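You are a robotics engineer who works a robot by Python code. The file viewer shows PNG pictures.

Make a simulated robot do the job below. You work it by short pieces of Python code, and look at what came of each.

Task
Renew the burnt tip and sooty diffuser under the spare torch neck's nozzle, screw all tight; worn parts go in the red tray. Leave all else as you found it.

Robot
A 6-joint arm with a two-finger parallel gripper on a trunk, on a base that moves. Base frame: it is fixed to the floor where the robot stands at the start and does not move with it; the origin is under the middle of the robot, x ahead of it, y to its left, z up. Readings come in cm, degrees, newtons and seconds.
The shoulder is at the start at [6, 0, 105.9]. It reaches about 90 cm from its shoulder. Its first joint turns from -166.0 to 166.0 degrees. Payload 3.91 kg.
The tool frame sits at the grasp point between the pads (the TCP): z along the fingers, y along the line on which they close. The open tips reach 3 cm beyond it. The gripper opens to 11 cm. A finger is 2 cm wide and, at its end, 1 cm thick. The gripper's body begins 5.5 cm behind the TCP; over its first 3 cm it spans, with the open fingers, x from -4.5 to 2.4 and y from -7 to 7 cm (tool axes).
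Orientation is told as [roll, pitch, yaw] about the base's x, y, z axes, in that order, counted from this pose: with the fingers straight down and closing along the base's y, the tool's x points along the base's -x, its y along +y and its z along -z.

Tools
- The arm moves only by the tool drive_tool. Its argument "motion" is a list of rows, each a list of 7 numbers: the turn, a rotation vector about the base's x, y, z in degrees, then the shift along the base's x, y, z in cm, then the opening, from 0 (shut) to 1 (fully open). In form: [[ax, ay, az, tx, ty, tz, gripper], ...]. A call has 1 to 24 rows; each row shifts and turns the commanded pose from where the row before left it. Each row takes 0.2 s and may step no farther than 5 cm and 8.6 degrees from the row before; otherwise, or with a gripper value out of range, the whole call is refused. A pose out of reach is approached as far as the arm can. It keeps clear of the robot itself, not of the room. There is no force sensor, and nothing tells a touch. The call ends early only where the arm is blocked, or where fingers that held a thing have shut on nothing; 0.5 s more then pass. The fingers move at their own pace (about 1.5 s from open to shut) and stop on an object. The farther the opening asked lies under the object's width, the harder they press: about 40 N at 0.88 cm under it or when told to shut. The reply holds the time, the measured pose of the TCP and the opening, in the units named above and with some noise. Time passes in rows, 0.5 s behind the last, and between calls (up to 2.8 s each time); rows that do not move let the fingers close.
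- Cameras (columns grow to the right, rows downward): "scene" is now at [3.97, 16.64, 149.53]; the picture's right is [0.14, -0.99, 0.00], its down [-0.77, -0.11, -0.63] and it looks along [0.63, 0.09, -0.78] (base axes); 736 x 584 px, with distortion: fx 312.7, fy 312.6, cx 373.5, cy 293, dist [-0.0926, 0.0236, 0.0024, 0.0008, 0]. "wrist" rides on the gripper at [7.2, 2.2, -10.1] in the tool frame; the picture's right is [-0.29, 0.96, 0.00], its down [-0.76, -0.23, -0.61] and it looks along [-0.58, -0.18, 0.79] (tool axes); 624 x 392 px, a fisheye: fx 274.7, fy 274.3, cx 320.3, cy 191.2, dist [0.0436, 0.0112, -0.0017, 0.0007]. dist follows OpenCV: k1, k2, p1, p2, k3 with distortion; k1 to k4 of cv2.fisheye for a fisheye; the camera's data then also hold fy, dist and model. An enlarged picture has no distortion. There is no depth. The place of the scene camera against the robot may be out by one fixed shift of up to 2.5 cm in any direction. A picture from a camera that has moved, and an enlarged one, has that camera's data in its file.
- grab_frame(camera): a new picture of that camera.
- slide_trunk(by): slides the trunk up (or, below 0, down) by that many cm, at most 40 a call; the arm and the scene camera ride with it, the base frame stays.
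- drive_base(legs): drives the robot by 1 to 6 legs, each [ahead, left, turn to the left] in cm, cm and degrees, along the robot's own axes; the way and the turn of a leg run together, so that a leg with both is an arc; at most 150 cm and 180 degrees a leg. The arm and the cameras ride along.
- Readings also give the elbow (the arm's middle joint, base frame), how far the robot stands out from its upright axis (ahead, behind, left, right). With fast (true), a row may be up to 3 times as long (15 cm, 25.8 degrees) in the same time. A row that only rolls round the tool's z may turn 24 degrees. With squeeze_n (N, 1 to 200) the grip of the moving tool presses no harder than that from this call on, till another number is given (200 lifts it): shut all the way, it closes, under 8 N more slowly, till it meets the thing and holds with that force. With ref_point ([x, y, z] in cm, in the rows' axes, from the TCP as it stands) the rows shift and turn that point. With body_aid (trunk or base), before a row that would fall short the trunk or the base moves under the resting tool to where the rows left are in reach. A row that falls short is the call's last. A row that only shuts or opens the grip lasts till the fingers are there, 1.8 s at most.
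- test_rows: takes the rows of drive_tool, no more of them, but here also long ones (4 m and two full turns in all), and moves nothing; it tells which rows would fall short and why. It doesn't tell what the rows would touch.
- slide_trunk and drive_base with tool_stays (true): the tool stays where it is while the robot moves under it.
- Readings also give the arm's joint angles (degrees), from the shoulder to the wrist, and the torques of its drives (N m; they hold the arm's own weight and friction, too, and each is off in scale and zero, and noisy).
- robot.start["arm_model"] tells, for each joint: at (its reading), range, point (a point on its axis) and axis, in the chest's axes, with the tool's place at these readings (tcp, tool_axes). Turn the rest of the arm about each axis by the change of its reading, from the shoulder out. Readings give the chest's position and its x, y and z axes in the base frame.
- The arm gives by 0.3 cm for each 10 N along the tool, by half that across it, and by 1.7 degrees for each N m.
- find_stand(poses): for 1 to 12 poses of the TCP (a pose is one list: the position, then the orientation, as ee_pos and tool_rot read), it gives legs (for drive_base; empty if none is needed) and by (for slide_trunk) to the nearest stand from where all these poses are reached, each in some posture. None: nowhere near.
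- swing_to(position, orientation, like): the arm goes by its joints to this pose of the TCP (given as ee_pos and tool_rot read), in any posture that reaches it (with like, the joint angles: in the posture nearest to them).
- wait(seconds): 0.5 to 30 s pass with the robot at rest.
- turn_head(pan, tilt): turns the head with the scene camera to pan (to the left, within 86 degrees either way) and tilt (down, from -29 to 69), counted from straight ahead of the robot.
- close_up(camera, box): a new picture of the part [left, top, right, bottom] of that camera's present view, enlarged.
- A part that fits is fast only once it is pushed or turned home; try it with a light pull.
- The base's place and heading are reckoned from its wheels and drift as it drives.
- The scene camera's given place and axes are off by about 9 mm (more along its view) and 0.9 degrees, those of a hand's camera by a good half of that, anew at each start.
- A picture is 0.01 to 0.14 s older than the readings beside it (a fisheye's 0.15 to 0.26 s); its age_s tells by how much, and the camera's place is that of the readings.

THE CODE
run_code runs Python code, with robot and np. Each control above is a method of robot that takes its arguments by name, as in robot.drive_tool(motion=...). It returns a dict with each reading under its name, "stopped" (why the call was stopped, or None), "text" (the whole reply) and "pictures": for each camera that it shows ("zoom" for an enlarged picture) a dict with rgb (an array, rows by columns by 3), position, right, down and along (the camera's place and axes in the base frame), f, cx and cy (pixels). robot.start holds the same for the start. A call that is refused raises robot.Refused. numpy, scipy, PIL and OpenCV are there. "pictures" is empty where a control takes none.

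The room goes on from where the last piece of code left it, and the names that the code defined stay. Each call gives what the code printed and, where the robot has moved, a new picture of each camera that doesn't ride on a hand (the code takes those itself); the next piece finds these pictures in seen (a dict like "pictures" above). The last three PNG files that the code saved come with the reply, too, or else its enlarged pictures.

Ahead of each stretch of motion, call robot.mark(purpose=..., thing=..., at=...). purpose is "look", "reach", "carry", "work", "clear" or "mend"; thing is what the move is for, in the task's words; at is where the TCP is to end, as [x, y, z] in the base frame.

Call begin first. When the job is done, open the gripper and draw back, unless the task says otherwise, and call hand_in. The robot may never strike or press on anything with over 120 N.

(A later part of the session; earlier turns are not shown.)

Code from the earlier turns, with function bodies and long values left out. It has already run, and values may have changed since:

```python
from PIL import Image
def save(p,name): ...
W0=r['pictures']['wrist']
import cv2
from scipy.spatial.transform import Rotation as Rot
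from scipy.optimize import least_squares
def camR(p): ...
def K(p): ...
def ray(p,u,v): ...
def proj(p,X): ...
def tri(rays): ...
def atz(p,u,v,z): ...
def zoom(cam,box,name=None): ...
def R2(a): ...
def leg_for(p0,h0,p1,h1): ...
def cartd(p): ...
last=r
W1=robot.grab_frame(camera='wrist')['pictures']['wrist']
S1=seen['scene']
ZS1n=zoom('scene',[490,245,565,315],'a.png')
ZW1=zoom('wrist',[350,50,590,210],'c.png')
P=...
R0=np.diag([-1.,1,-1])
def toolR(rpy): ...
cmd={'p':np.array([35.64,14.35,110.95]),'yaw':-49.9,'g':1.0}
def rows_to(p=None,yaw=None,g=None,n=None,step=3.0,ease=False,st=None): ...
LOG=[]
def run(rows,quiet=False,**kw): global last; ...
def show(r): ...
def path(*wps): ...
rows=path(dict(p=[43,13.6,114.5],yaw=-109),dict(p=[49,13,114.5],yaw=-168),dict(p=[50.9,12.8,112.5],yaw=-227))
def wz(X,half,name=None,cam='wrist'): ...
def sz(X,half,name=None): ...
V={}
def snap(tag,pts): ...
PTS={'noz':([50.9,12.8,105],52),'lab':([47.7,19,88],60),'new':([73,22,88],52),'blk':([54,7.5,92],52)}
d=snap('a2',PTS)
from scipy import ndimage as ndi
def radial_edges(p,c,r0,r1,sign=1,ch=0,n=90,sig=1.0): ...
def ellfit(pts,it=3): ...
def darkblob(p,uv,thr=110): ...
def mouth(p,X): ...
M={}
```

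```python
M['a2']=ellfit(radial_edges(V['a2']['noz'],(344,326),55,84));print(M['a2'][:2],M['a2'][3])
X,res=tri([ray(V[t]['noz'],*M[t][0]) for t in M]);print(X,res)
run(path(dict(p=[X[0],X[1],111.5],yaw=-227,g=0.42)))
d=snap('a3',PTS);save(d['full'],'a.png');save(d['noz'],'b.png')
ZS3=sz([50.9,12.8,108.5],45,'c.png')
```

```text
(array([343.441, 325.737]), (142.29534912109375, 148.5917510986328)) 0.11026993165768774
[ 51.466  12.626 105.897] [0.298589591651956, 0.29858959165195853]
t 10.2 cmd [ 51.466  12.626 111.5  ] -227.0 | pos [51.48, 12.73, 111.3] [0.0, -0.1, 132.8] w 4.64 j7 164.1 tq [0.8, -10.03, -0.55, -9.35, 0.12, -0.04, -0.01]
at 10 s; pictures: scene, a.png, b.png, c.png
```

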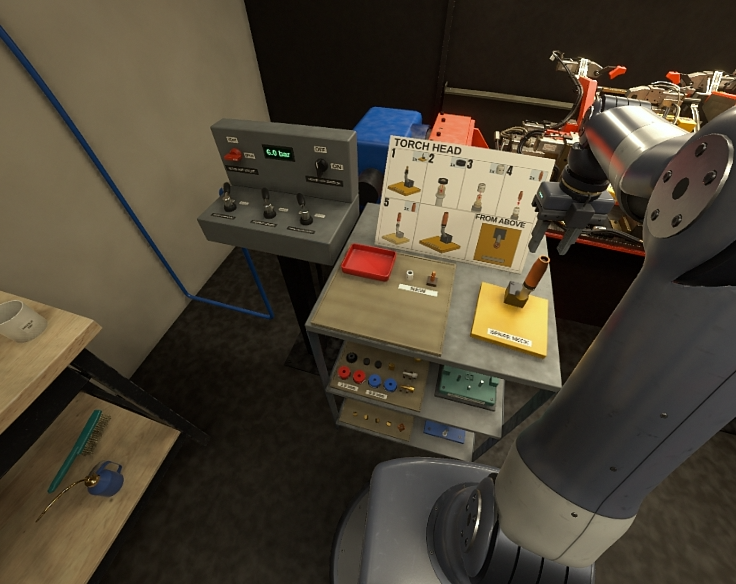

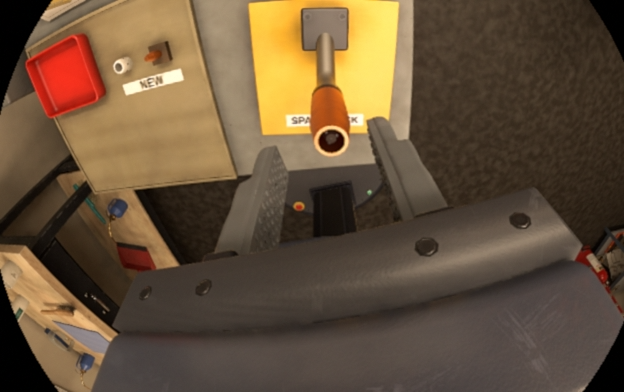

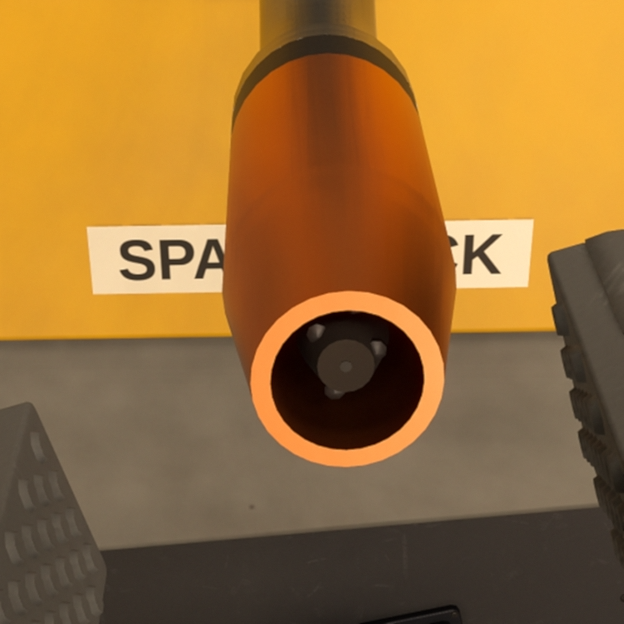

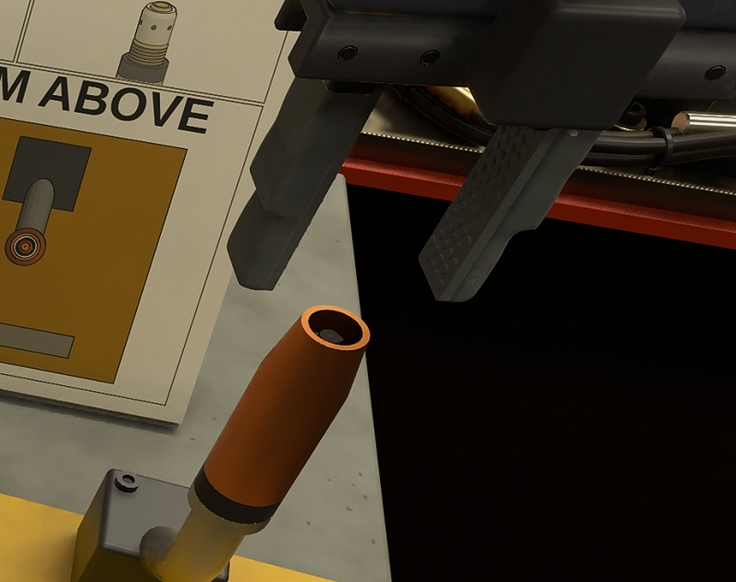

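```python
save(V['a3']['new'],'a.png');save(V['a3']['blk'],'b.png');save(V['a2']['blk'],'c.png')
for t in ('a1','a2','a3'):
    f=V[t]['full'];r=V[t]['r'];Rt=toolR(r['tool_rot'])
    print(Rt.T@(f['position']-r['ee_pos']),(Rt.T@camR(f)).T.ravel())
Rt=toolR([0.1,0,0]);print(Rt.T@(W0['position']-robot.start['ee_pos']),(Rt.T@camR(W0)).T.ravel())
```

```text
[  7.186   2.06  -10.087] [-0.291  0.957  0.    -0.76  -0.231 -0.608 -0.581 -0.177  0.794]
[  7.052   2.37  -10.131] [-0.292  0.956 -0.    -0.759 -0.232 -0.608 -0.582 -0.177  0.794]
[  7.084   2.31  -10.222] [-0.29   0.957 -0.001 -0.76  -0.231 -0.608 -0.582 -0.176  0.794]
[ 7.26   2.187 -9.996] [-0.29   0.957  0.002 -0.76  -0.229 -0.608 -0.581 -0.178  0.794]
at 10 s; pictures: a.png, b.png, c.png
```

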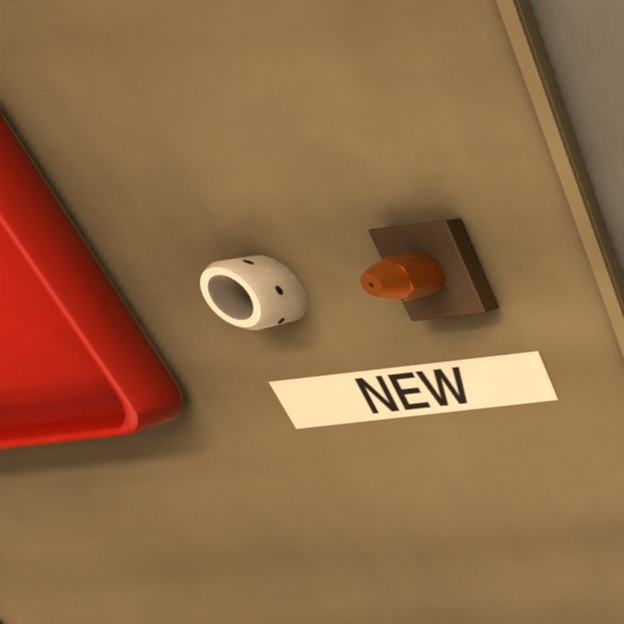

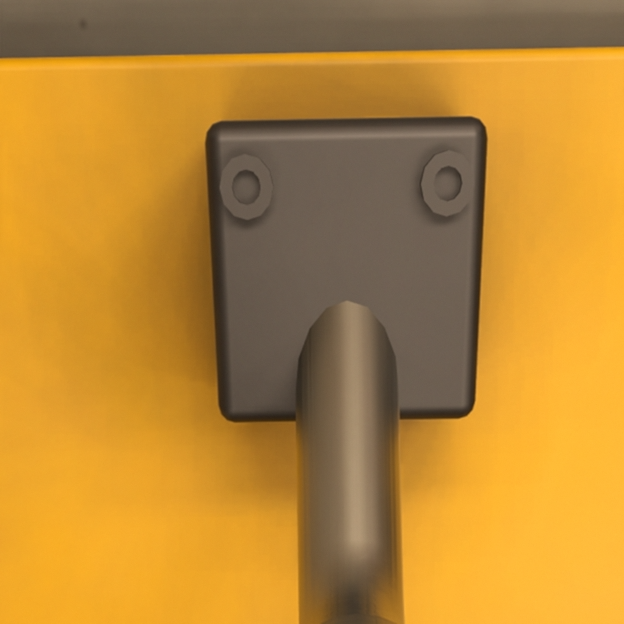

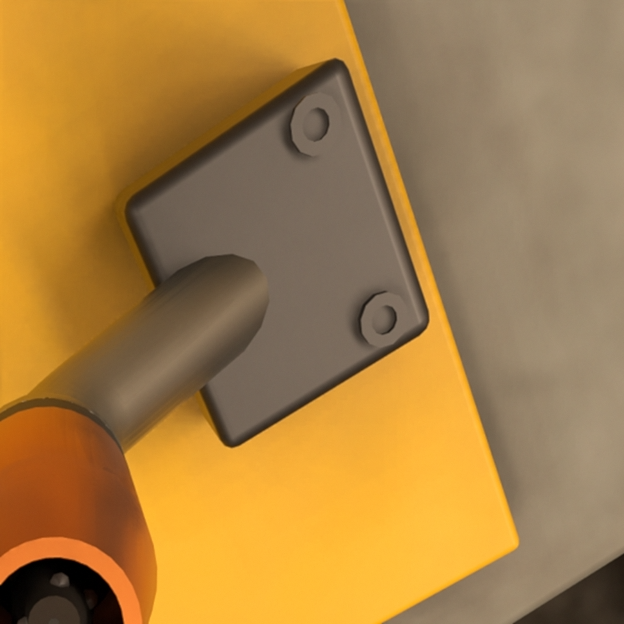

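```python
Rtc=R0.T@camR(W0)
a=np.arctan2(0.2900,0.9570); el=np.arctan2(0.6076,0.7942)
rt=np.array([-np.sin(a),np.cos(a),0]); al=np.array([-np.cos(a)*np.sin(el),-np.sin(a)*np.sin(el),np.cos(el)])
Rtc=np.array([rt,np.cross(al,rt),al]).T; ptc=np.array([7.16,2.18,-10.1])
def orth(M_):
    u,s,vt=np.linalg.svd(M_);return u@vt
def toolpose(f):
    Rt=orth(camR(f))@Rtc.T; return np.array(f['position'])-Rt@ptc,Rt
def rpy(Rt): return Rot.from_matrix(Rt@R0.T).as_euler('xyz',degrees=True)
for f,c in [(W0,None),(W1,None)]+[(V[t]['full'],V[t]['cmd']) for t in ('a1','a2','a3')]:
    p,Rt=toolpose(f);print(p,rpy(Rt),c)
def subpix(p,u,v,w=6):
    g=cv2.cvtColor(p['rgb'],cv2.COLOR_RGB2GRAY) if False else np.ascontiguousarray(p['rgb'][...,2])
    c=cv2.cornerSubPix(g,np.array([[[u,v]]],np.float32),(w,w),(-1,-1),(3,50,0.001))[0,0]
    return tuple(c) if np.hypot(c[0]-u,c[1]-v)<3 else (u,v)
M['a3']=ellfit(radial_edges(V['a3']['noz'],(347,380),55,86));print(M['a3'][:2],M['a3'][3])
OBS=[]  # (point, view, pic, u, v, sigma)
def ob(k,view,p,u,v,corner=False,s=1.0):
    if corner: u,v=subpix(p,u,v)
    OBS.append((k,view,p,float(u),float(v),s))
for k,((ps,us,vs),(pw,uw,vw)) in P.items():
    if k.startswith('plate') or k=='ins': continue
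    c=k[:3] in('lab','new')
    ob(k,'S',ps,us,vs,c);ob(k,'w1',pw,uw,vw,c)
for t in ('a1','a2','a3'): ob('mouth',t,V[t]['noz'],*M[t][0])
ms=ellfit(radial_edges(ZS1n,(508,116),17,42));print(ms[:2]);ob('mouth','S',ZS1n,*ms[0])
ob('lab3','a1',V['a1']['lab'],204,368,1);ob('lab4','a1',V['a1']['lab'],261,400,1);ob('bolt2','a1',V['a1']['noz'],263,417)
for k,uv in zip(('lab1','lab2','lab3','lab4'),((265,115),(218,151),(424,472),(467,447))): ob(k,'a2',V['a2']['lab'],*uv,1)
for k,uv in zip(('lab1','lab2','lab3','lab4'),((86,227),(93,294),(528,286),(533,219))): ob(k,'a3',V['a3']['noz'],*uv,1)
for k,uv in zip(('new1','new2','new3','new4'),((269,381),(297,428),(558,399),(539,351))): ob(k,'a3',V['a3']['new'],*uv,1)
ob('tip','a3',V['a3']['new'],371,285);ob('diff','a3',V['a3']['new'],230,297)
ob('bolt','a3',V['a3']['blk'],246,187);ob('bolt2','a3',V['a3']['blk'],448,183)
ob('bolt','a2',V['a2']['blk'],316,124);ob('bolt2','a2',V['a2']['blk'],384,319)
ob('oldtip','a1',V['a1']['noz'],333,329);ob('oldtip','a2',V['a2']['noz'],343,319.5);ob('oldtip','a3',V['a3']['noz'],346,366.5);ob('oldtip','S',ZS1n,501,127)
CAL={'w':np.zeros(6),'s':np.zeros(6)}
def corr(p,c,j=None):
    q=dict(p);Rc=orth(camR(p))
    q['position']=np.array(p['position'])+Rc@c[:3];Rn=Rc@Rot.from_rotvec(np.radians(c[3:])).as_matrix()
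    if j is not None:
        q['position']=q['position']+j[:3];Rn=Rot.from_rotvec(np.radians(j[3:])).as_matrix()@Rn
    q['right'],q['down'],q['along']=Rn.T;return q
def BA(sp=0.02,sr=0.04,verbose=True):
    names=sorted({o[0] for o in OBS});views=sorted({o[1] for o in OBS if o[1]!='S'})
    X0=np.array([tri([ray(o[2],o[3],o[4]) for o in OBS if o[0]==n])[0] for n in names])
    def un(x): return x[:6],x[6:12],x[12:12+3*len(names)].reshape(-1,3),x[12+3*len(names):].reshape(-1,6)
    def f(x):
        w,s,X,J=un(x);r=[]
        for k,vw,p,u,v,sg in OBS:
            q=corr(p,s if vw[0]=='S' else w,None if vw=='S' else J[views.index(vw)])
            r+=list((proj(q,X[names.index(k)])[0]-[u,v])/sg)
        return np.r_[r,w[:3]/0.4,w[3:]/0.4,s[:3]/1.5,s[3:]/0.8,(J[:,:3]/sp).ravel(),(J[:,3:]/sr).ravel()]
    s_=least_squares(f,np.r_[np.zeros(12),X0.ravel(),np.zeros(6*len(views))])
    w,s,X,J=un(s_.x);sd=un(np.sqrt(np.diag(np.linalg.inv(s_.jac.T@s_.jac))))
    CAL['w'],CAL['s']=w,s
    if verbose:
        print('cost',s_.cost,'rms',np.sqrt(np.mean(s_.fun[:2*len(OBS)]**2)),'max',np.abs(s_.fun[:2*len(OBS)]).max())
        print('w',w,sd[0]);print('s',s,sd[1])
        for n,x,e in zip(names,X,sd[2]):print(n,x,e)
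        for n,j in zip(views,J):print(n,j)
    return dict(zip(names,X))
L=BA()
```

```text
[ 40.336 -21.682 110.918] [-0.021  0.024  0.011] None
[ 35.412  14.304 111.013] [ -0.016  -0.017 -49.918] None
[ 42.926  13.649 113.128] [  -0.225    0.002 -108.946] {'p': array([ 43. ,  13.6, 113.2]), 'yaw': np.float64(-109.0), 'g': 0.8}
[ 48.49   12.823 113.204] [   0.113   -0.229 -168.21 ] {'p': array([ 48.5,  13. , 113.2]), 'yaw': np.float64(-168.0), 'g': 0.6}
[ 51.324  12.699 111.426] [  0.036  -0.142 132.79 ] {'p': array([ 51.466,  12.626, 111.5  ]), 'yaw': np.float64(-227.0), 'g': 0.42}
(array([346.871, 379.74 ]), (138.44383239746094, 153.41290283203125)) 0.11179249563946868
(array([507.659, 116.187]), (42.36898422241211, 73.81924438476562))
cost 341.6408271127117 rms 2.197796489121562 max 7.541342721496903
w [-0.865  0.4    0.093  0.124  1.182 -0.834] [0.056 0.241 0.308 0.072 0.144 0.197]
s [-2.476  2.741 -1.494  1.18   0.8   -0.781] [0.403 0.462 0.445 0.227 0.261 0.234]
bolt [55.709  7.786 91.325] [0.067 0.053 0.44 ]
bolt2 [52.566  6.158 90.981] [0.052 0.047 0.446]
diff [77.445 22.914 87.951] [0.202 0.161 0.444]
lab1 [52.903 20.822 86.615] [0.068 0.075 0.449]
lab2 [52.133 22.33  86.57 ] [0.07  0.08  0.449]
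lab3 [42.739 17.461 86.559] [0.043 0.047 0.452]
lab4 [43.526 15.97  86.578] [0.037 0.04  0.453]
mouth [ 50.987  13.125 106.37 ] [0.037 0.035 0.402]
new1 [77.682 26.428 85.879] [0.208 0.173 0.451]
new2 [76.791 27.855 85.86 ] [0.205 0.175 0.451]
new3 [68.017 22.175 85.807] [0.148 0.126 0.451]
new4 [68.907 20.753 85.835] [0.151 0.124 0.451]
oldtip [ 50.972  13.124 106.033] [0.037 0.035 0.403]
tip [72.196 19.541 89.999] [0.167 0.132 0.438]
a1 [ 0.023 -0.048  0.029 -0.075 -0.057 -0.099]
a2 [-0.042  0.076  0.02   0.043  0.099  0.347]
a3 [ 0.015 -0.052 -0.033 -0.038 -0.066 -0.151]
w1 [ 0.005  0.024 -0.015  0.058  0.035 -0.083]
at 10 s; pictures: none, as the robot has not moved
```

```python
L=BA(0.08,0.2)
for i in range(4):
    r=robot.grab_frame(camera='wrist');f=r['pictures']['wrist'];p,Rt=toolpose(f);print(p,rpy(Rt),[k for k in r.keys()])
AM=robot.start['arm_model']
def fk(r):
    q=np.array(r['joint angles'])-AM['at'];p=np.array(AM['tcp'],float);Rt=np.array(AM['tool_axes']).T
    for i in reversed(range(7)):
        ax=np.array(AM['axis'][i])
        if not ax.any():continue
        Rr=Rot.from_rotvec(ax/np.linalg.norm(ax)*np.radians(q[i])).as_matrix();o=np.array(AM['point'][i]);p=o+Rr@(p-o);Rt=Rr@Rt
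    Cx=np.array(r['chest axes']).T
    return Cx@p+r['chest position'],Cx@Rt
for c,r in LOG:
    p,Rt=fk(r);print(p,rpy(orth(Rt)),r['ee_pos'],r['tool_rot'],r['chest position'],r['robot x, y, heading'],r['joint angles'])
print(S1['position'],ZS3['position'],S1['along'],ZS3['along'])
```

```text
cost 69.87392854533815 rms 0.5151158806566318 max 1.5744598249048067
w [-0.572  0.31   0.23   0.24   0.61  -0.162] [0.108 0.265 0.316 0.145 0.217 0.274]
s [-1.748  1.054 -0.939  0.393  0.587  0.185] [0.661 0.563 0.71  0.277 0.305 0.311]
bolt [55.632  7.543 91.113] [0.172 0.112 0.6  ]
bolt2 [52.466  5.936 90.968] [0.138 0.114 0.601]
diff [77.516 22.195 87.824] [0.472 0.251 0.63 ]
lab1 [52.923 20.54  86.629] [0.16  0.158 0.645]
lab2 [52.17  22.036 86.617] [0.156 0.174 0.645]
lab3 [42.839 17.322 86.589] [0.095 0.119 0.649]
lab4 [43.596 15.827 86.594] [0.091 0.105 0.649]
mouth [ 50.967  12.876 106.409] [0.101 0.076 0.461]
new1 [77.82  25.691 85.76 ] [0.482 0.282 0.653]
new2 [76.948 27.119 85.76 ] [0.472 0.292 0.653]
new3 [68.09  21.628 85.715] [0.348 0.211 0.653]
new4 [68.961 20.203 85.717] [0.357 0.202 0.654]
oldtip [ 50.952  12.876 106.074] [0.102 0.076 0.463]
tip [72.203 18.924 89.893] [0.394 0.204 0.608]
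a1 [-0.016 -0.079  0.081 -0.194 -0.019 -0.618]
a2 [-0.134  0.156  0.015  0.043  0.085  1.619]
a3 [ 0.079 -0.151 -0.036 -0.041 -0.035 -0.295]
w1 [ 0.071  0.068 -0.061  0.222  0.082 -0.58 ]
[ 51.324  12.699 111.426] [  0.036  -0.142 132.79 ] ['stopped', 'text', 'taken', 'pictures']
[ 51.324  12.699 111.426] [  0.036  -0.142 132.79 ] ['stopped', 'text', 'taken', 'pictures']
[ 51.324  12.699 111.426] [  0.036  -0.142 132.79 ] ['stopped', 'text', 'taken', 'pictures']
[ 51.324  12.699 111.426] [  0.036  -0.142 132.79 ] ['stopped', 'text', 'taken', 'pictures']
[ 42.94   13.492 113.199] [  -0.232   -0.038 -108.949] [43.04, 13.58, 113.14] [-0.2, 0.0, -108.9] [26.32, 59.05, 105.94] [26.16, 59.3, -49.7] [22.7, 20.7, 0.0, 76.8, -0.2, 82.6, 36.4]
[ 48.56   12.848 113.167] [   0.022   -0.22  -168.158] [48.56, 13.02, 113.17] [0.1, -0.2, -168.1] [26.35, 59.03, 105.94] [26.16, 59.3, -49.7] [16.2, 24.6, 0.0, 71.6, -0.2, 83.8, 102.1]
[ 51.439  12.592 111.405] [  0.012  -0.023 132.822] [51.48, 12.73, 111.3] [0.0, -0.1, 132.8] [26.34, 59.04, 105.94] [26.16, 59.3, -49.7] [13.2, 27.5, 0.0, 70.6, 0.0, 81.9, 164.1]
[ 41.51  66.87 149.54] [ 41.62  66.9  149.52] [ 0.468 -0.423 -0.776] [ 0.468 -0.423 -0.776]
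at 10 s; pictures: none, as the robot has not moved
```

```python
print(W1['age_s'],[(t,V[t]['noz']['age_s'],V[t]['lab']['age_s']) for t in V])
def rest(s=0.5):
    global last
    last=robot.wait(seconds=s);show(last);return last
rest()
d=snap('a4',PTS);print(toolpose(d['full'])[0],rpy(toolpose(d['full'])[1]),d['noz']['age_s'])
M['a4']=ellfit(radial_edges(d['noz'],(347,380),55,86));print(M['a4'][:2],M['a3'][:2],d['noz']['cx'],d['noz']['cy'],V['a3']['noz']['cx'],V['a3']['noz']['cy'])
FL=zoom('wrist',[235,120,315,200],'a.png');FR=zoom('wrist',[345,100,425,180],'b.png')
ZS4=sz([51.2,12.8,107.8],32,'c.png')
```

```text
0.176 [('a1', 0.19, 0.19), ('a2', 0.177, 0.177), ('a3', 0.18, 0.18)]
t 10.7 cmd [ 51.466  12.626 111.5  ] -227.0 | pos [51.48, 12.72, 111.29] [0.0, 0.0, 133.0] w 4.64 j7 163.9 tq [0.56, -10.91, -0.66, -9.01, 0.1, 0.02, 0.01]
[ 51.327  12.688 111.424] [  0.027  -0.124 132.967] 0.191
(array([347.118, 386.261]), (138.0792236328125, 153.39793395996094)) (array([346.871, 379.74 ]), (138.44383239746094, 153.41290283203125)) 283.2 664.5 283.2 664.5
at 11 s; pictures: scene, a.png, b.png, c.png
```

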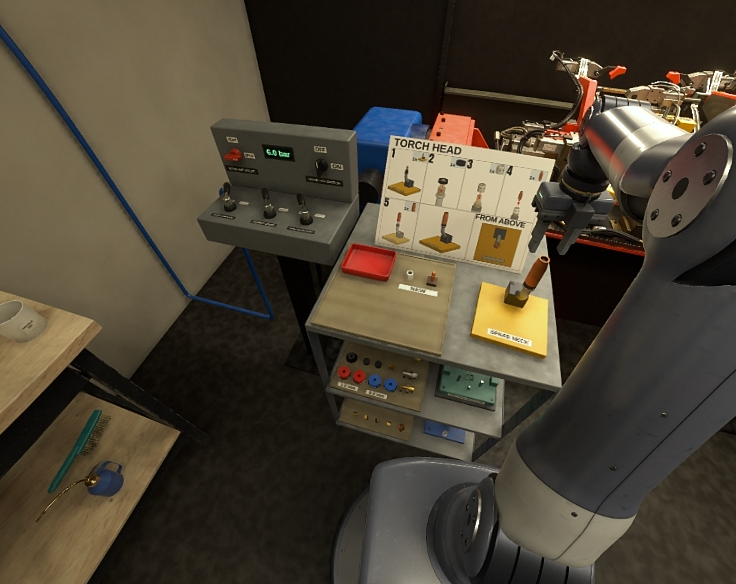

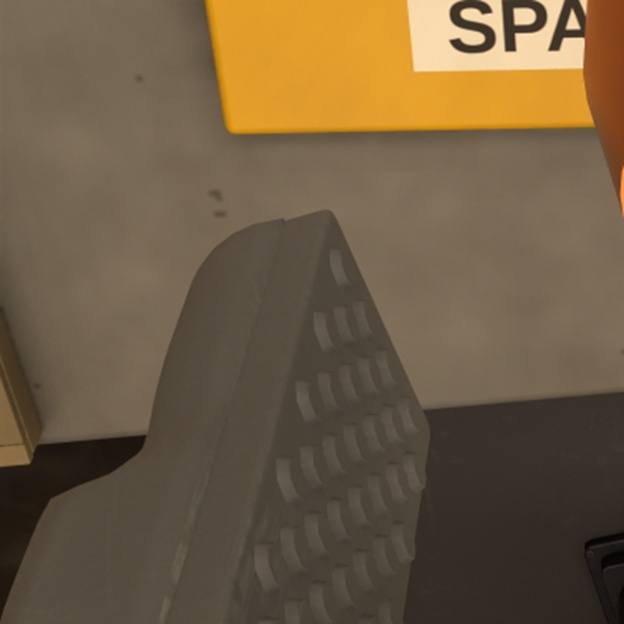

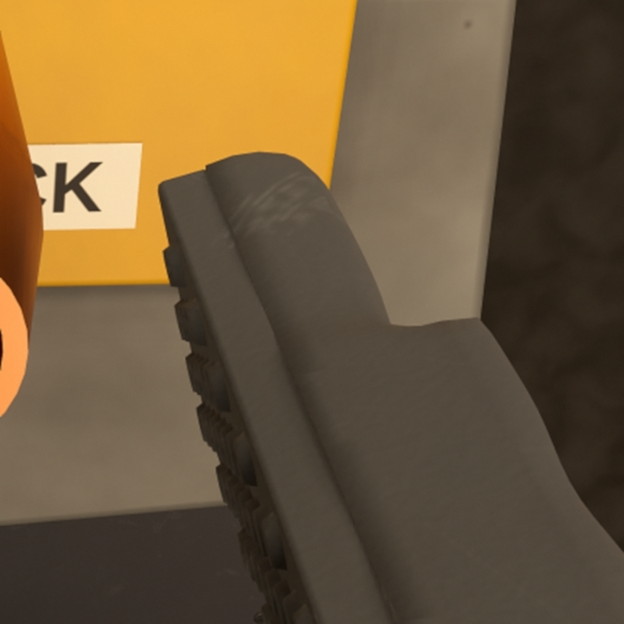

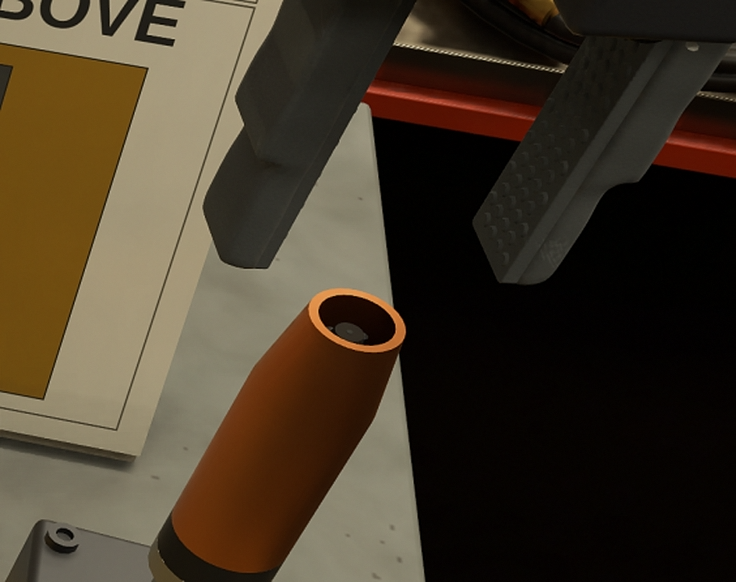

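```python
def track(pa,u,v,pb,h=14,s=25,guess=None):
    A=pa['rgb'].astype(np.float32).mean(2);B=pb['rgb'].astype(np.float32).mean(2)
    T=cv2.getRectSubPix(A,(2*h+1,2*h+1),(u,v));gu,gv=guess if guess is not None else (u,v)
    Wd=cv2.getRectSubPix(B,(2*(h+s)+1,)*2,(float(gu),float(gv)));c=cv2.matchTemplate(Wd,T,cv2.TM_CCOEFF_NORMED)
    j,i=np.unravel_index(c.argmax(),c.shape)
    pk=lambda a,b,d:0.5*(a-d)/(a-2*b+d)
    dx=pk(*c[j,i-1:i+2]) if 0<i<2*s else 0;dy=pk(*c[j-1:j+2,i]) if 0<j<2*s else 0
    return gu+i-s+dx,gv+j-s+dy,c.max()
for k,vw,p,u,v,sg in list(OBS):
    if vw=='a3':
        key=[kk for kk in PTS if V['a3'].get(kk) is p][0]
        if k=='mouth': ob(k,'a4',V['a4'][key],*M['a4'][0]);continue
        uu,vv,c=track(p,u,v,V['a4'][key]);print(k,round(uu-u,1),round(vv-v,1),round(float(c),2));ob(k,'a4',V['a4'][key],uu,vv)
ms=ellfit(radial_edges(ZS4,(357,320),17,44));print(ms[:2]);ob('mouth','S',ZS4,*ms[0])
FOBS=[('w',FL,1,-1,4.64,329,210),('w',FL,-1,-1,4.64,430,430),('w',FR,1,1,4.64,157.5,183),('s',ZS4,1,1,4.64,472.5,222),('s',ZS4,-1,1,4.64,501,283),('s',ZS4,-1,-1,4.64,268.5,268)]
FPOSE={id(ZS4):toolpose(V['a4']['full'])}
LOOSE={'a1','a2','a3','w1'}
def BA(verbose=True,sp=0.025,sr=0.05):
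    names=sorted({o[0] for o in OBS});views=sorted({o[1] for o in OBS if o[1]!='S'})
    X0=np.array([tri([ray(o[2],o[3],o[4]) for o in OBS if o[0]==n])[0] for n in names]);N=len(names)
    SP=np.array([[0.15,0.15,0.1,0.12,0.12,1.0] if v in LOOSE else [sp]*3+[sr]*3 for v in views])
    def un(x): return x[:6],x[6:12],x[12:15],x[15:15+3*N].reshape(-1,3),x[15+3*N:].reshape(-1,6)
    def f(x):
        w,s,F,X,J=un(x);r=[];cache={}
        for k,vw,p,u,v,sg in OBS:
            if id(p) not in cache: cache[id(p)]=corr(p,s if vw[0]=='S' else w,None if vw=='S' else J[views.index(vw)])
            r+=list((proj(cache[id(p)],X[names.index(k)])[0]-[u,v])/sg)
        for c,p,sx,sy,wd,u,v in FOBS:
            tp,Rt=toolpose(p) if c=='w' else FPOSE[id(p)]
            r+=list((proj(corr(p,w if c=='w' else s),tp+Rt@[sx*F[0],sy*(wd/2+F[1]),F[2]])[0]-[u,v])/2.5)
        return np.r_[r,w[:3]/0.4,w[3:]/0.4,s[:3]/1.5,s[3:]/0.8,(F-[1,0.03,3])/[0.08,0.04,0.08],(J/SP).ravel()]
    s_=least_squares(f,np.r_[CAL['w'],CAL['s'],1,0,3,X0.ravel(),np.zeros(6*len(views))])
    w,s,F,X,J=un(s_.x);sd=un(np.sqrt(np.diag(np.linalg.inv(s_.jac.T@s_.jac))))
    CAL['w'],CAL['s'],CAL['F']=w,s,F
    if verbose:
        n=2*len(OBS);print('cost',s_.cost,'rms',np.sqrt(np.mean(s_.fun[:n]**2)),'max',np.abs(s_.fun[:n]).max(),'fing',s_.fun[n:n+2*len(FOBS)]*2.5)
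        print('w',w,sd[0]);print('s',s,sd[1]);print('F',F)
        for n,x,e in zip(names,X,sd[3]):print(n,x,e)
        for n,j in zip(views,J):print(n,j)
    return dict(zip(names,X))
L=BA()
```

```text
lab1 1.3 3.6 0.99
lab2 1.3 3.3 1.0
lab3 1.4 2.4 1.0
lab4 1.4 2.3 1.0
new1 2.9 9.0 1.0
new2 2.9 8.6 1.0
new3 1.0 7.9 1.0
new4 0.9 8.2 1.0
tip 1.9 9.5 0.99
diff 2.9 10.0 1.0
bolt -0.7 4.0 0.98
bolt2 -0.6 3.4 0.97
oldtip 0.2 6.4 0.97
(array([356.556, 319.735]), (45.86085891723633, 79.71121978759766))
cost 23.904720301612603 rms 0.3268510464837533 max 1.5808661412000902 fing [ 0.88  -1.744 -0.702  0.245 -0.449  1.583  0.622 -0.784 -0.332 -0.364  1.115  1.582]
w [-0.353  0.289  0.563  0.176  0.278  0.212] [0.032 0.056 0.13  0.1   0.139 0.166]
s [0.023 0.641 0.759 0.276 0.289 0.11 ] [0.372 0.349 0.479 0.247 0.254 0.212]
F [0.976 0.097 2.987]
bolt [55.263  7.822 91.971] [0.051 0.054 0.189]
bolt2 [52.2    6.251 91.782] [0.041 0.061 0.191]
diff [76.312 21.996 88.827] [0.213 0.126 0.208]
lab1 [52.587 20.347 87.699] [0.051 0.071 0.21 ]
lab2 [51.855 21.783 87.693] [0.053 0.08  0.209]
lab3 [42.891 17.216 87.66 ] [0.069 0.058 0.21 ]
lab4 [43.623 15.777 87.658] [0.064 0.051 0.211]
mouth [ 50.743  12.923 106.759] [0.023 0.027 0.087]
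new1 [76.595 25.368 86.837] [0.22  0.144 0.224]
new2 [75.748 26.74  86.837] [0.213 0.149 0.222]
new3 [67.22  21.43  86.801] [0.143 0.1   0.221]
new4 [68.069 20.06  86.8  ] [0.149 0.096 0.223]
oldtip [ 50.729  12.924 106.44 ] [0.023 0.028 0.088]
tip [71.194 18.829 90.825] [0.169 0.097 0.19 ]
a1 [-0.097 -0.056  0.047 -0.051  0.016 -0.167]
a2 [-0.328  0.411  0.009  0.093  0.015  2.538]
a3 [ 0.019  0.041  0.04  -0.024  0.013  0.35 ]
a4 [-0.001 -0.016 -0.002 -0.011  0.005  0.002]
w1 [ 0.196  0.115 -0.036  0.046 -0.011 -0.07 ]
at 11 s; pictures: none, as the robot has not moved
```

```python
def cw(p): return corr(p,CAL['w'])
def cs(p): return corr(p,CAL['s'])
def circ(c,r,n=72):
    a=np.linspace(0,2*np.pi,n);return np.c_[c[0]+r*np.cos(a),c[1]+r*np.sin(a),np.full(n,c[2])]
def overlay(q,circles,name,col=(0,255,0),pts=()):
    im=q['rgb'].copy()
    for c,r in circles:
        for u,v in proj(q,circ(c,r,48)): cv2.circle(im,(int(round(u*8)),int(round(v*8))),7,col,-1,cv2.LINE_AA,3)
    for X in pts:
        u,v=proj(q,X)[0];cv2.drawMarker(im,(int(round(u)),int(round(v))),(0,255,255),cv2.MARKER_CROSS,12,1)
    Image.fromarray(im).save(name)
AX=L['mouth'][:2].copy()
pts=np.array([atz(cw(V['a4']['noz']),u,v,L['mouth'][2]) for u,v in M['a4'][2]]);print('inner r',np.linalg.norm(pts[:,:2]-pts[:,:2].mean(0),axis=1).mean())
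mod=[([*AX,106.76],0.95),([*AX,104.6],1.25),([*AX,99.4],1.25),([*AX,98.6],1.25)]
overlay(cs(ZS1n),mod,'a.png');overlay(cw(V['a4']['noz']),mod,'b.png')
```

```text
inner r 0.7936295443733813
at 11 s; pictures: a.png, b.png
```

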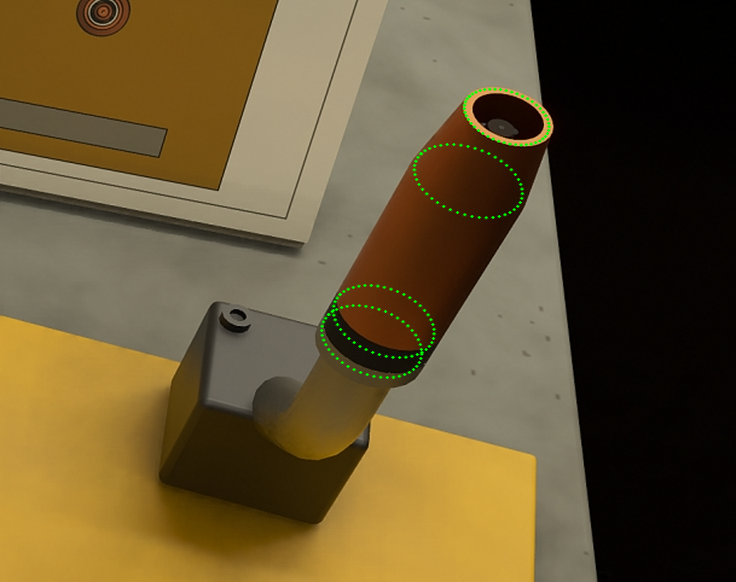

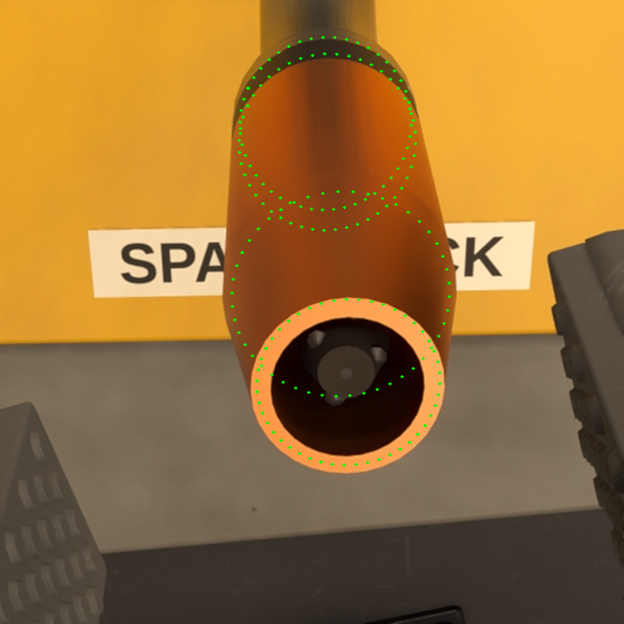

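```python
OFF=np.array([0.14,-0.06,0.08])
def hold(n=2,g=None): return [[0,0,0,0,0,0,float(cmd['g'] if g is None else g)]]*n
def go(*wps,settle=2,**kw):
    rows=path(*wps);return run(rows+hold(settle,rows[-1][6]),**kw)
def tp():
    f=robot.grab_frame(camera='wrist')['pictures']['wrist'];p,Rt=toolpose(f);print('tool',p,rpy(Rt),'cmd-tool',cmd['p']-p);return p,Rt
def T(x,y,z): return np.array([x,y,z])+OFF
go(dict(p=T(*AX,110.0)),dict(p=T(*AX,104.0),step=1.6,g=0.36))
tp()
d=snap('b1',PTS)
mod=[([*AX,106.76],1.0),([*AX,106.76],0.8),([*AX,104.7],1.3),([*AX,99.75],1.3),([*AX,98.9],1.3)]
Zb=wz([*AX,103.5],85);overlay(cw(Zb),mod,'a.png');ZSb=sz([*AX,103],40,'b.png')
```

```text
t 12.1 cmd [ 50.883  12.863 104.08 ] -227.0 | pos [50.78, 12.8, 104.19] [0.0, -0.2, 132.9] w 3.97 j7 163.2 tq [0.69, -10.89, -0.35, -8.36, 0.08, 0.08, 0.06]
tool [ 50.691  12.743 104.036] [  0.009  -0.21  133.115] cmd-tool [0.192 0.12  0.044]
at 12 s; pictures: scene, a.png, b.png
```

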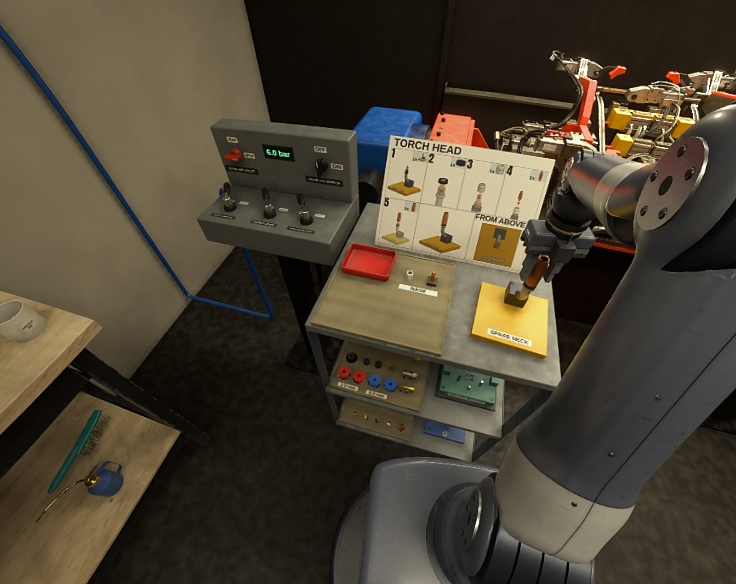

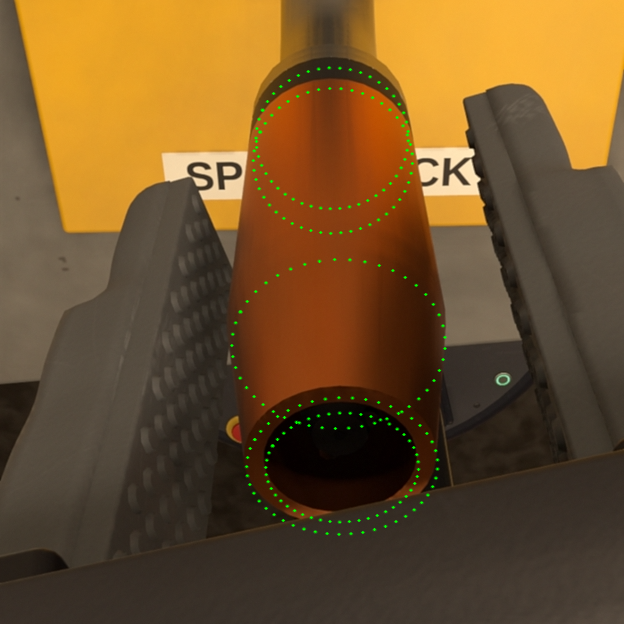

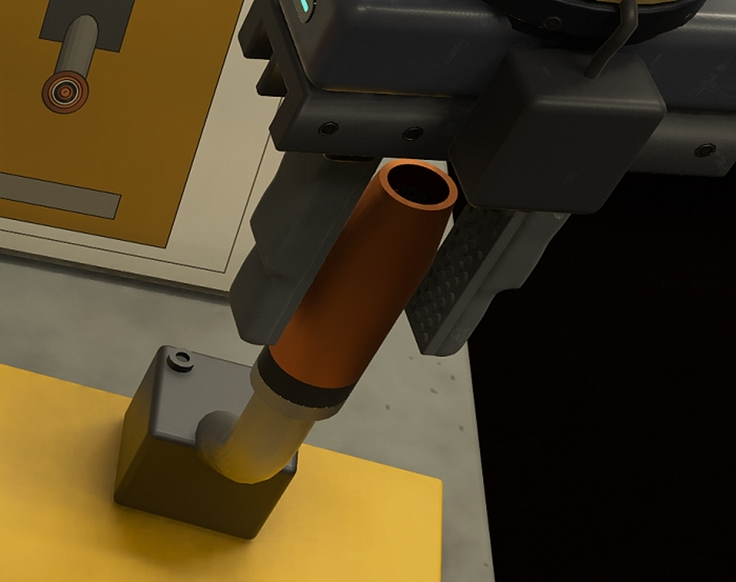

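```python
def Hplane(q,z):
    Rc=camR(q).T;t=-Rc@q['position'];return K(q)@np.c_[Rc[:,0],Rc[:,1],Rc[:,2]*z+t]
REF={'lab1':'a2','lab2':'a2','lab3':'a2','lab4':'a2','bolt':'a4','bolt2':'a4','new1':'a4','new2':'a4','new3':'a4','new4':'a4'}
def findlm(k,p,h=16,s=22):
    o=[o for o in OBS if o[0]==k and o[1]==REF[k]][0];qa=cw(o[2]);qb=cw(p);z=L[k][2]
    g=proj(qb,L[k])[0];H,W=p['rgb'].shape[:2]
    if not(h+4<g[0]<W-h-4 and h+4<g[1]<H-h-4):return None
    Hm=Hplane(qb,z)@np.linalg.inv(Hplane(qa,z));c=Hm@[o[3],o[4],1];c=c[:2]/c[2]
    Hm=np.array([[1,0,h-c[0]],[0,1,h-c[1]],[0,0,1]])@Hm
    T_={'rgb':cv2.warpPerspective(o[2]['rgb'],Hm,(2*h+1,2*h+1))}
    u,v,cc=track(T_,float(h),float(h),p,h,s,g)
    return (u,v,cc,g) if cc>(0.9 if k[:4]!='bolt' else 0.7) and max(abs(u-g[0]),abs(v-g[1]))<s-1 else None
def addview(tag,verbose=True):
    f=robot.grab_frame(camera='wrist')['pictures']['wrist'];got=[]
    for k in REF:
        u,v=proj(cw(f),L[k])[0]
        if not(8<u<616 and 4<v<300):continue
        h=45;p=zoom('wrist',[max(0,u-h),max(0,v-h),min(624,u+h),min(392,v+h)])
        m=findlm(k,p)
        if m: ob(k,tag,p,m[0],m[1],s=1.0 if k[:4]!='bolt' else 2.0);got.append((k,round(m[0]-m[3][0],1),round(m[1]-m[3][1],1),round(float(m[2]),2)))
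    V.setdefault(tag,{}).update(full=f,cmd=dict(cmd),r={k:v for k,v in last.items() if k not in('pictures','text')})
    if verbose:print(tag,[(k,float(a),float(b),c) for k,a,b,c in got])
addview('b1')
e=radial_edges(Zb,(341,456),40,88);e=e[(e[:,1]<495)]
mb=ellfit(e);print(mb[:2],mb[3])
def circfit(q,pts,z,r=None):
    X=np.array([atz(q,u,v,z) for u,v in pts])[:,:2]
    s=least_squares(lambda x:np.linalg.norm(X-x[:2],axis=1)-(x[2] if r is None else r),[*X.mean(0),0.8],loss='soft_l1',f_scale=0.01)
    return s.x
for t,p,m in [('a1',V['a1']['noz'],M['a1']),('a2',V['a2']['noz'],M['a2']),('a3',V['a3']['noz'],M['a3']),('a4',V['a4']['noz'],M['a4']),('b1',Zb,mb)]:
    c=circfit(cw(p),m[2],106.76);uv=proj(cw(p),[c[0],c[1],106.76])[0];print(t,c,uv-m[0])
    OBS[:]=[o for o in OBS if not(o[0]=='mouth' and o[1]==t)];ob('mouth',t,p,*uv)
L=BA(sp=0.08,sr=0.1)
for c,r in LOG: print(c['p']-fk(r)[0],c['p']-r['ee_pos'])
```

```text
b1 [('lab1', -1.5, -9.7, 0.99), ('bolt', -4.0, -16.2, 0.98), ('bolt2', -3.3, -16.8, 0.98), ('new1', -1.8, -4.0, 1.0), ('new2', -1.1, -4.0, 1.0), ('new3', -3.1, -6.4, 0.99), ('new4', -3.6, -6.2, 0.99)]
(array([336.936, 450.578]), (128.05528259277344, 154.58628845214844)) 1.5244337139816475
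a1 [50.837 13.013  0.793] [-0.603  2.291]
a2 [51.058 12.68   0.792] [0.013 2.297]
a3 [50.762 12.914  0.793] [-0.037  2.09 ]
a4 [50.73  12.964  0.796] [-0.037  2.084]
b1 [50.926 12.677  0.845] [-0.288 -1.782]
cost 27.93710180080147 rms 0.3515564230286969 max 1.5496139498945922 fing [ 0.874 -1.613 -0.511  0.019 -0.714  1.394  0.654 -0.702  0.085 -0.471  1.45   1.276]
w [-0.35   0.276  0.484  0.077  0.256  0.25 ] [0.032 0.056 0.116 0.101 0.14  0.167]
s [-0.275  0.941  0.713  0.518  0.472  0.075] [0.35  0.328 0.429 0.226 0.244 0.21 ]
F [0.981 0.11  2.989]
bolt [55.299  7.704 91.915] [0.052 0.061 0.173]
bolt2 [52.22   6.125 91.667] [0.044 0.065 0.179]
diff [76.413 21.919 88.773] [0.193 0.129 0.187]
lab1 [52.606 20.29  87.621] [0.053 0.073 0.189]
lab2 [51.88  21.734 87.615] [0.056 0.08  0.19 ]
lab3 [42.875 17.153 87.579] [0.064 0.063 0.191]
lab4 [43.609 15.707 87.574] [0.06  0.058 0.191]
mouth [ 50.758  12.838 106.687] [0.028 0.042 0.09 ]
new1 [76.695 25.305 86.788] [0.199 0.143 0.199]
new2 [75.845 26.685 86.782] [0.194 0.147 0.198]
new3 [67.299 21.364 86.75 ] [0.132 0.103 0.196]
new4 [68.149 19.987 86.756] [0.137 0.1   0.198]
oldtip [ 50.754  12.834 106.346] [0.028 0.043 0.091]
tip [71.287 18.743 90.767] [0.154 0.103 0.172]
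a1 [-0.125 -0.098  0.022 -0.068 -0.019 -0.165]
a2 [-0.28   0.33   0.011  0.089  0.035  2.54 ]
a3 [ 0.072 -0.093  0.016  0.014  0.038  0.38 ]
a4 [ 0.05  -0.15  -0.028  0.028  0.028  0.03 ]
b1 [-0.097  0.037  0.065 -0.08  -0.029 -0.025]
w1 [ 0.147  0.082 -0.039  0.04   0.007 -0.088]
[0.06  0.108 0.001] [-0.04  0.02  0.06]
[-0.06   0.152  0.033] [-0.06 -0.02  0.03]
[0.027 0.034 0.095] [-0.014 -0.104  0.2  ]
[ 0.172  0.086 -0.076] [ 0.103  0.063 -0.11 ]
at 12 s; pictures: 086_zoom.png, 087_zoom.png, 088_zoom.png
```

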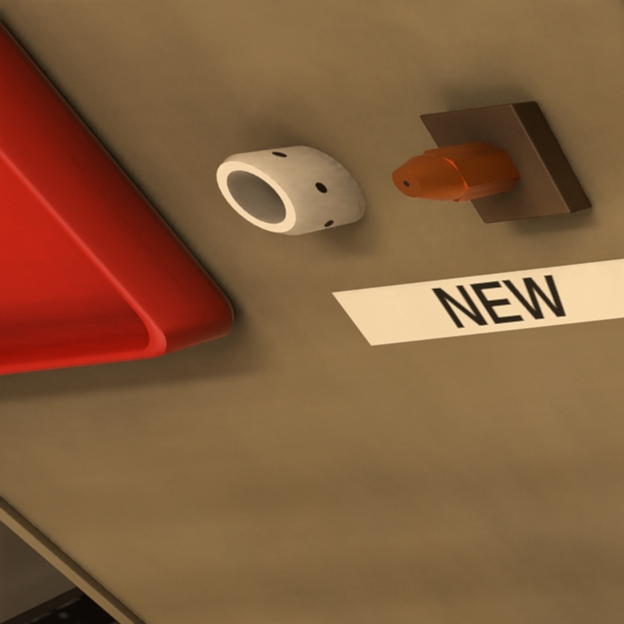

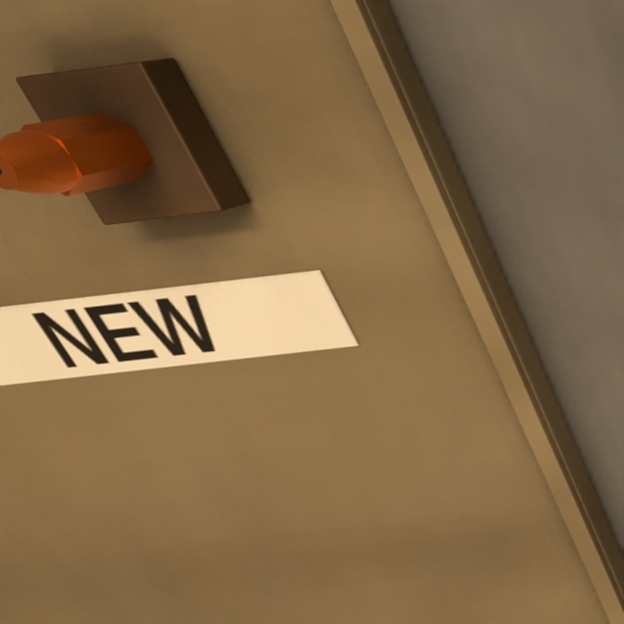

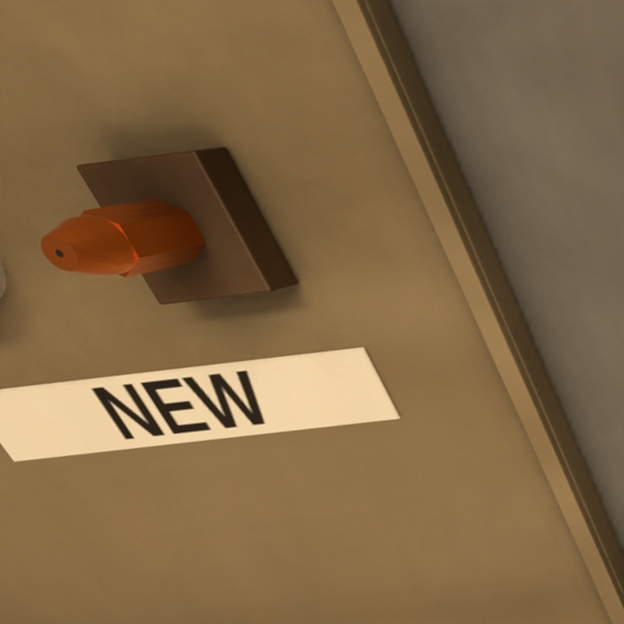

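```python
def edgefit(q,c,r,sign=1,ch=0,s=8,arc=None,free_r=True,it=2,n=120,mask=None,sig=1.0):
    im=q['rgb'].astype(float); im=ndi.gaussian_filter(im[...,ch] if ch is not None else im.mean(2),sig);c=np.array(c,float)
    for _ in range(it):
        A=proj(q,circ(c,r,n));B=proj(q,circ(c,r*1.01,n));t=np.gradient(A,axis=0);N_=np.c_[t[:,1],-t[:,0]];N_/=np.linalg.norm(N_,axis=1)[:,None];N_*=np.sign(((B-A)*N_).sum(1))[:,None]
        ts=np.arange(-s,s,0.2);E=[]
        for a,nv in zip(A,N_):
            if mask and not mask(*a):continue
            g=np.gradient(ndi.map_coordinates(im,[a[1]+ts*nv[1],a[0]+ts*nv[0]],order=3,prefilter=False,mode='nearest'))
            g=g*sign if sign else np.abs(g);i=g.argmax()
            if 0<i<len(ts)-1:E.append(a+ts[i]*nv)
        x=circfit(q,E,c[2],None if free_r else r);c[:2]=x[:2];r=x[2] if free_r else r;s=max(3,s/2)
    return c,r,proj(q,c)[0]
q=cw(Zb);c,r_,uv=edgefit(q,atz(q,341.5,459,106.69),0.795,s=5,mask=lambda u,v:v<505);print(c,r_,uv)
OBS[:]=[o for o in OBS if not(o[0]=='mouth' and o[1]=='b1')];ob('mouth','b1',Zb,*uv)
REFS=zoom('scene',[465,270,565,365])
robot.mark(purpose='work',thing="nozzle",at=[50.9,12.9,104.1])
rows=path(dict(p=[50.97,12.92,104.08],g=0.3))
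run(rows+hold(1,0.0)+hold(1,0.0))
def roll(a,step=23.5):
    n=int(np.ceil(abs(a)/step));return [[0,0,a/n,0,0,0,cmd['g']]]*n
run(roll(20,7)+roll(40,14)+hold(1))
wz([*AX,103.5],85,'a.png');P2=zoom('scene',[465,270,565,365],'b.png');save(REFS,'c.png')
```

```text
[ 50.793  12.87  106.69 ] 0.8048921502695735 [339.578 458.862]
t 13.0 cmd [ 50.97  12.92 104.08] -227.0 | pos [50.84, 13.04, 104.04] [0.0, -0.2, 132.9] w 2.6 j7 163.5 tq [0.4, -10.12, -0.43, -9.11, 0.35, 0.37, 0.04]
t 14.6 cmd [ 50.97  12.92 104.08] -167.0 | pos [50.86, 13.09, 104.07] [0.0, -0.1, -166.8] w 2.59 j7 103.4 tq [0.21, -10.67, -0.48, -8.92, 0.27, -0.68, 0.03]
at 15 s; pictures: scene, a.png, b.png, c.png
```

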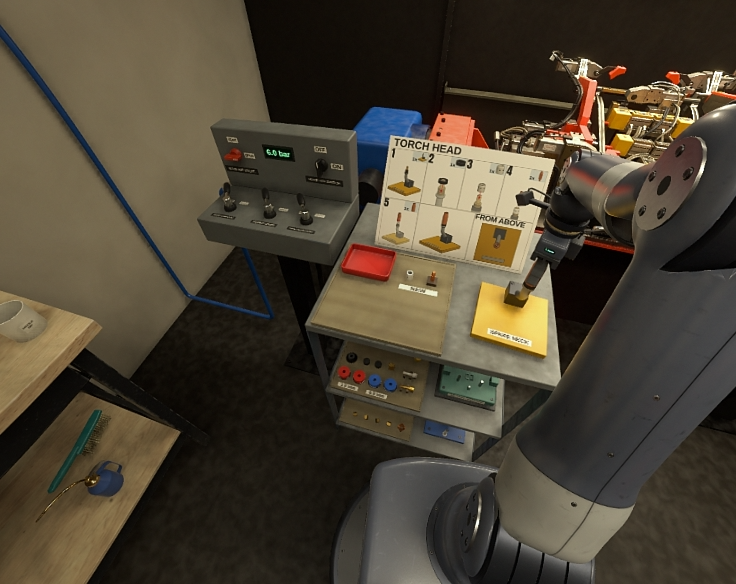

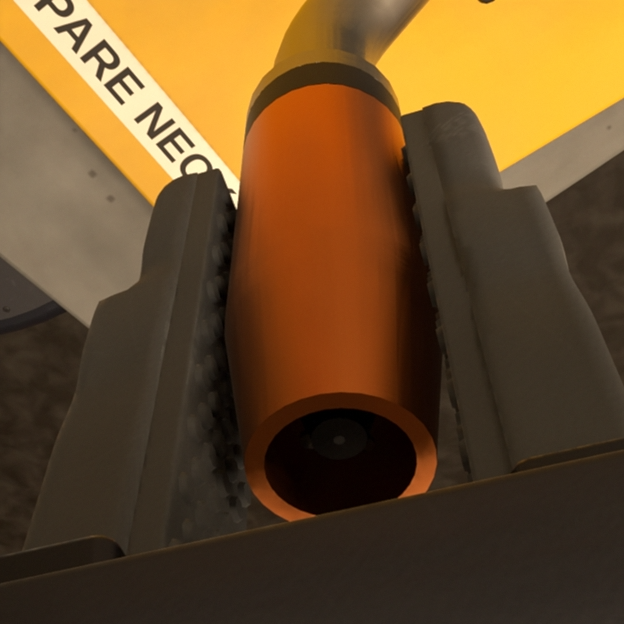

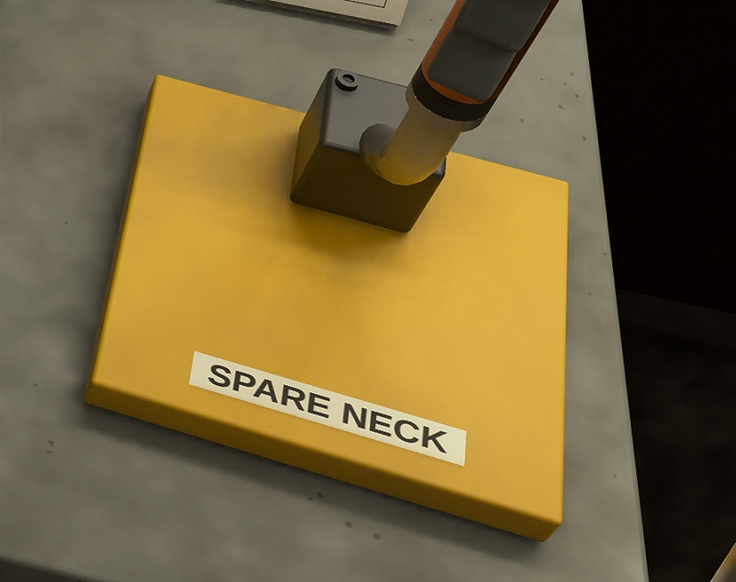

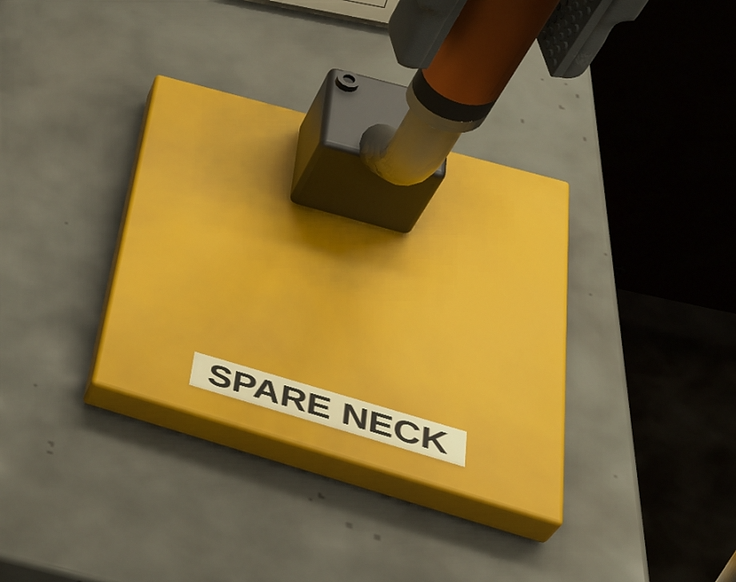

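```python
def screw(a,dz):
    s=np.sign(a);h=(a-8.4*s)/2
    return roll(h)+[[0,0,float(8.4*s),0,0,float(dz),cmd['g']]]+roll(h)
run(screw(120,0.08)+hold(2));addview('b2')
Zb2=wz([*AX,103.5],85,'a.png')
run(screw(148,0.08)+hold(2));addview('b3')
Zb3=wz([*AX,103.5],85,'b.png');ZSb3=sz([*AX,100.5],25,'c.png')
```

```text
t 16.4 cmd [ 50.97  12.92 104.16] -47.0 | pos [50.96, 12.95, 104.24] [0.1, -0.1, -46.8] w 2.59 j7 -16.9 tq [0.52, -10.2, -0.46, -10.19, 0.0, -1.53, 0.01]
b2 [('lab1', -8.1, -5.7, 0.99), ('lab2', -8.3, -6.8, 0.99), ('lab3', -12.3, -5.5, 0.98), ('lab4', -12.1, -5.2, 0.99), ('new1', -1.0, -3.6, 1.0), ('new2', -1.9, -3.2, 0.99), ('new3', -2.6, -3.6, 0.99), ('new4', -2.1, -3.9, 1.0)]
t 18.4 cmd [ 50.97  12.92 104.24] 101.0 | pos [50.88, 12.92, 104.26] [0.1, -0.1, 101.0] w 2.59 j7 -164.7 tq [0.83, -10.46, -0.76, -7.42, 0.25, -0.16, 0.02]
b3 [('lab3', 2.2, 6.5, 0.99), ('lab4', 2.4, 6.8, 0.99), ('bolt', 6.2, 9.2, 0.76), ('bolt2', 5.4, 15.0, 0.89), ('new1', 3.6, 2.2, 1.0), ('new2', 3.2, 1.8, 1.0), ('new3', 3.7, 3.6, 0.99), ('new4', 3.4, 3.5, 0.99)]
at 18 s; pictures: scene, a.png, b.png, c.png
```

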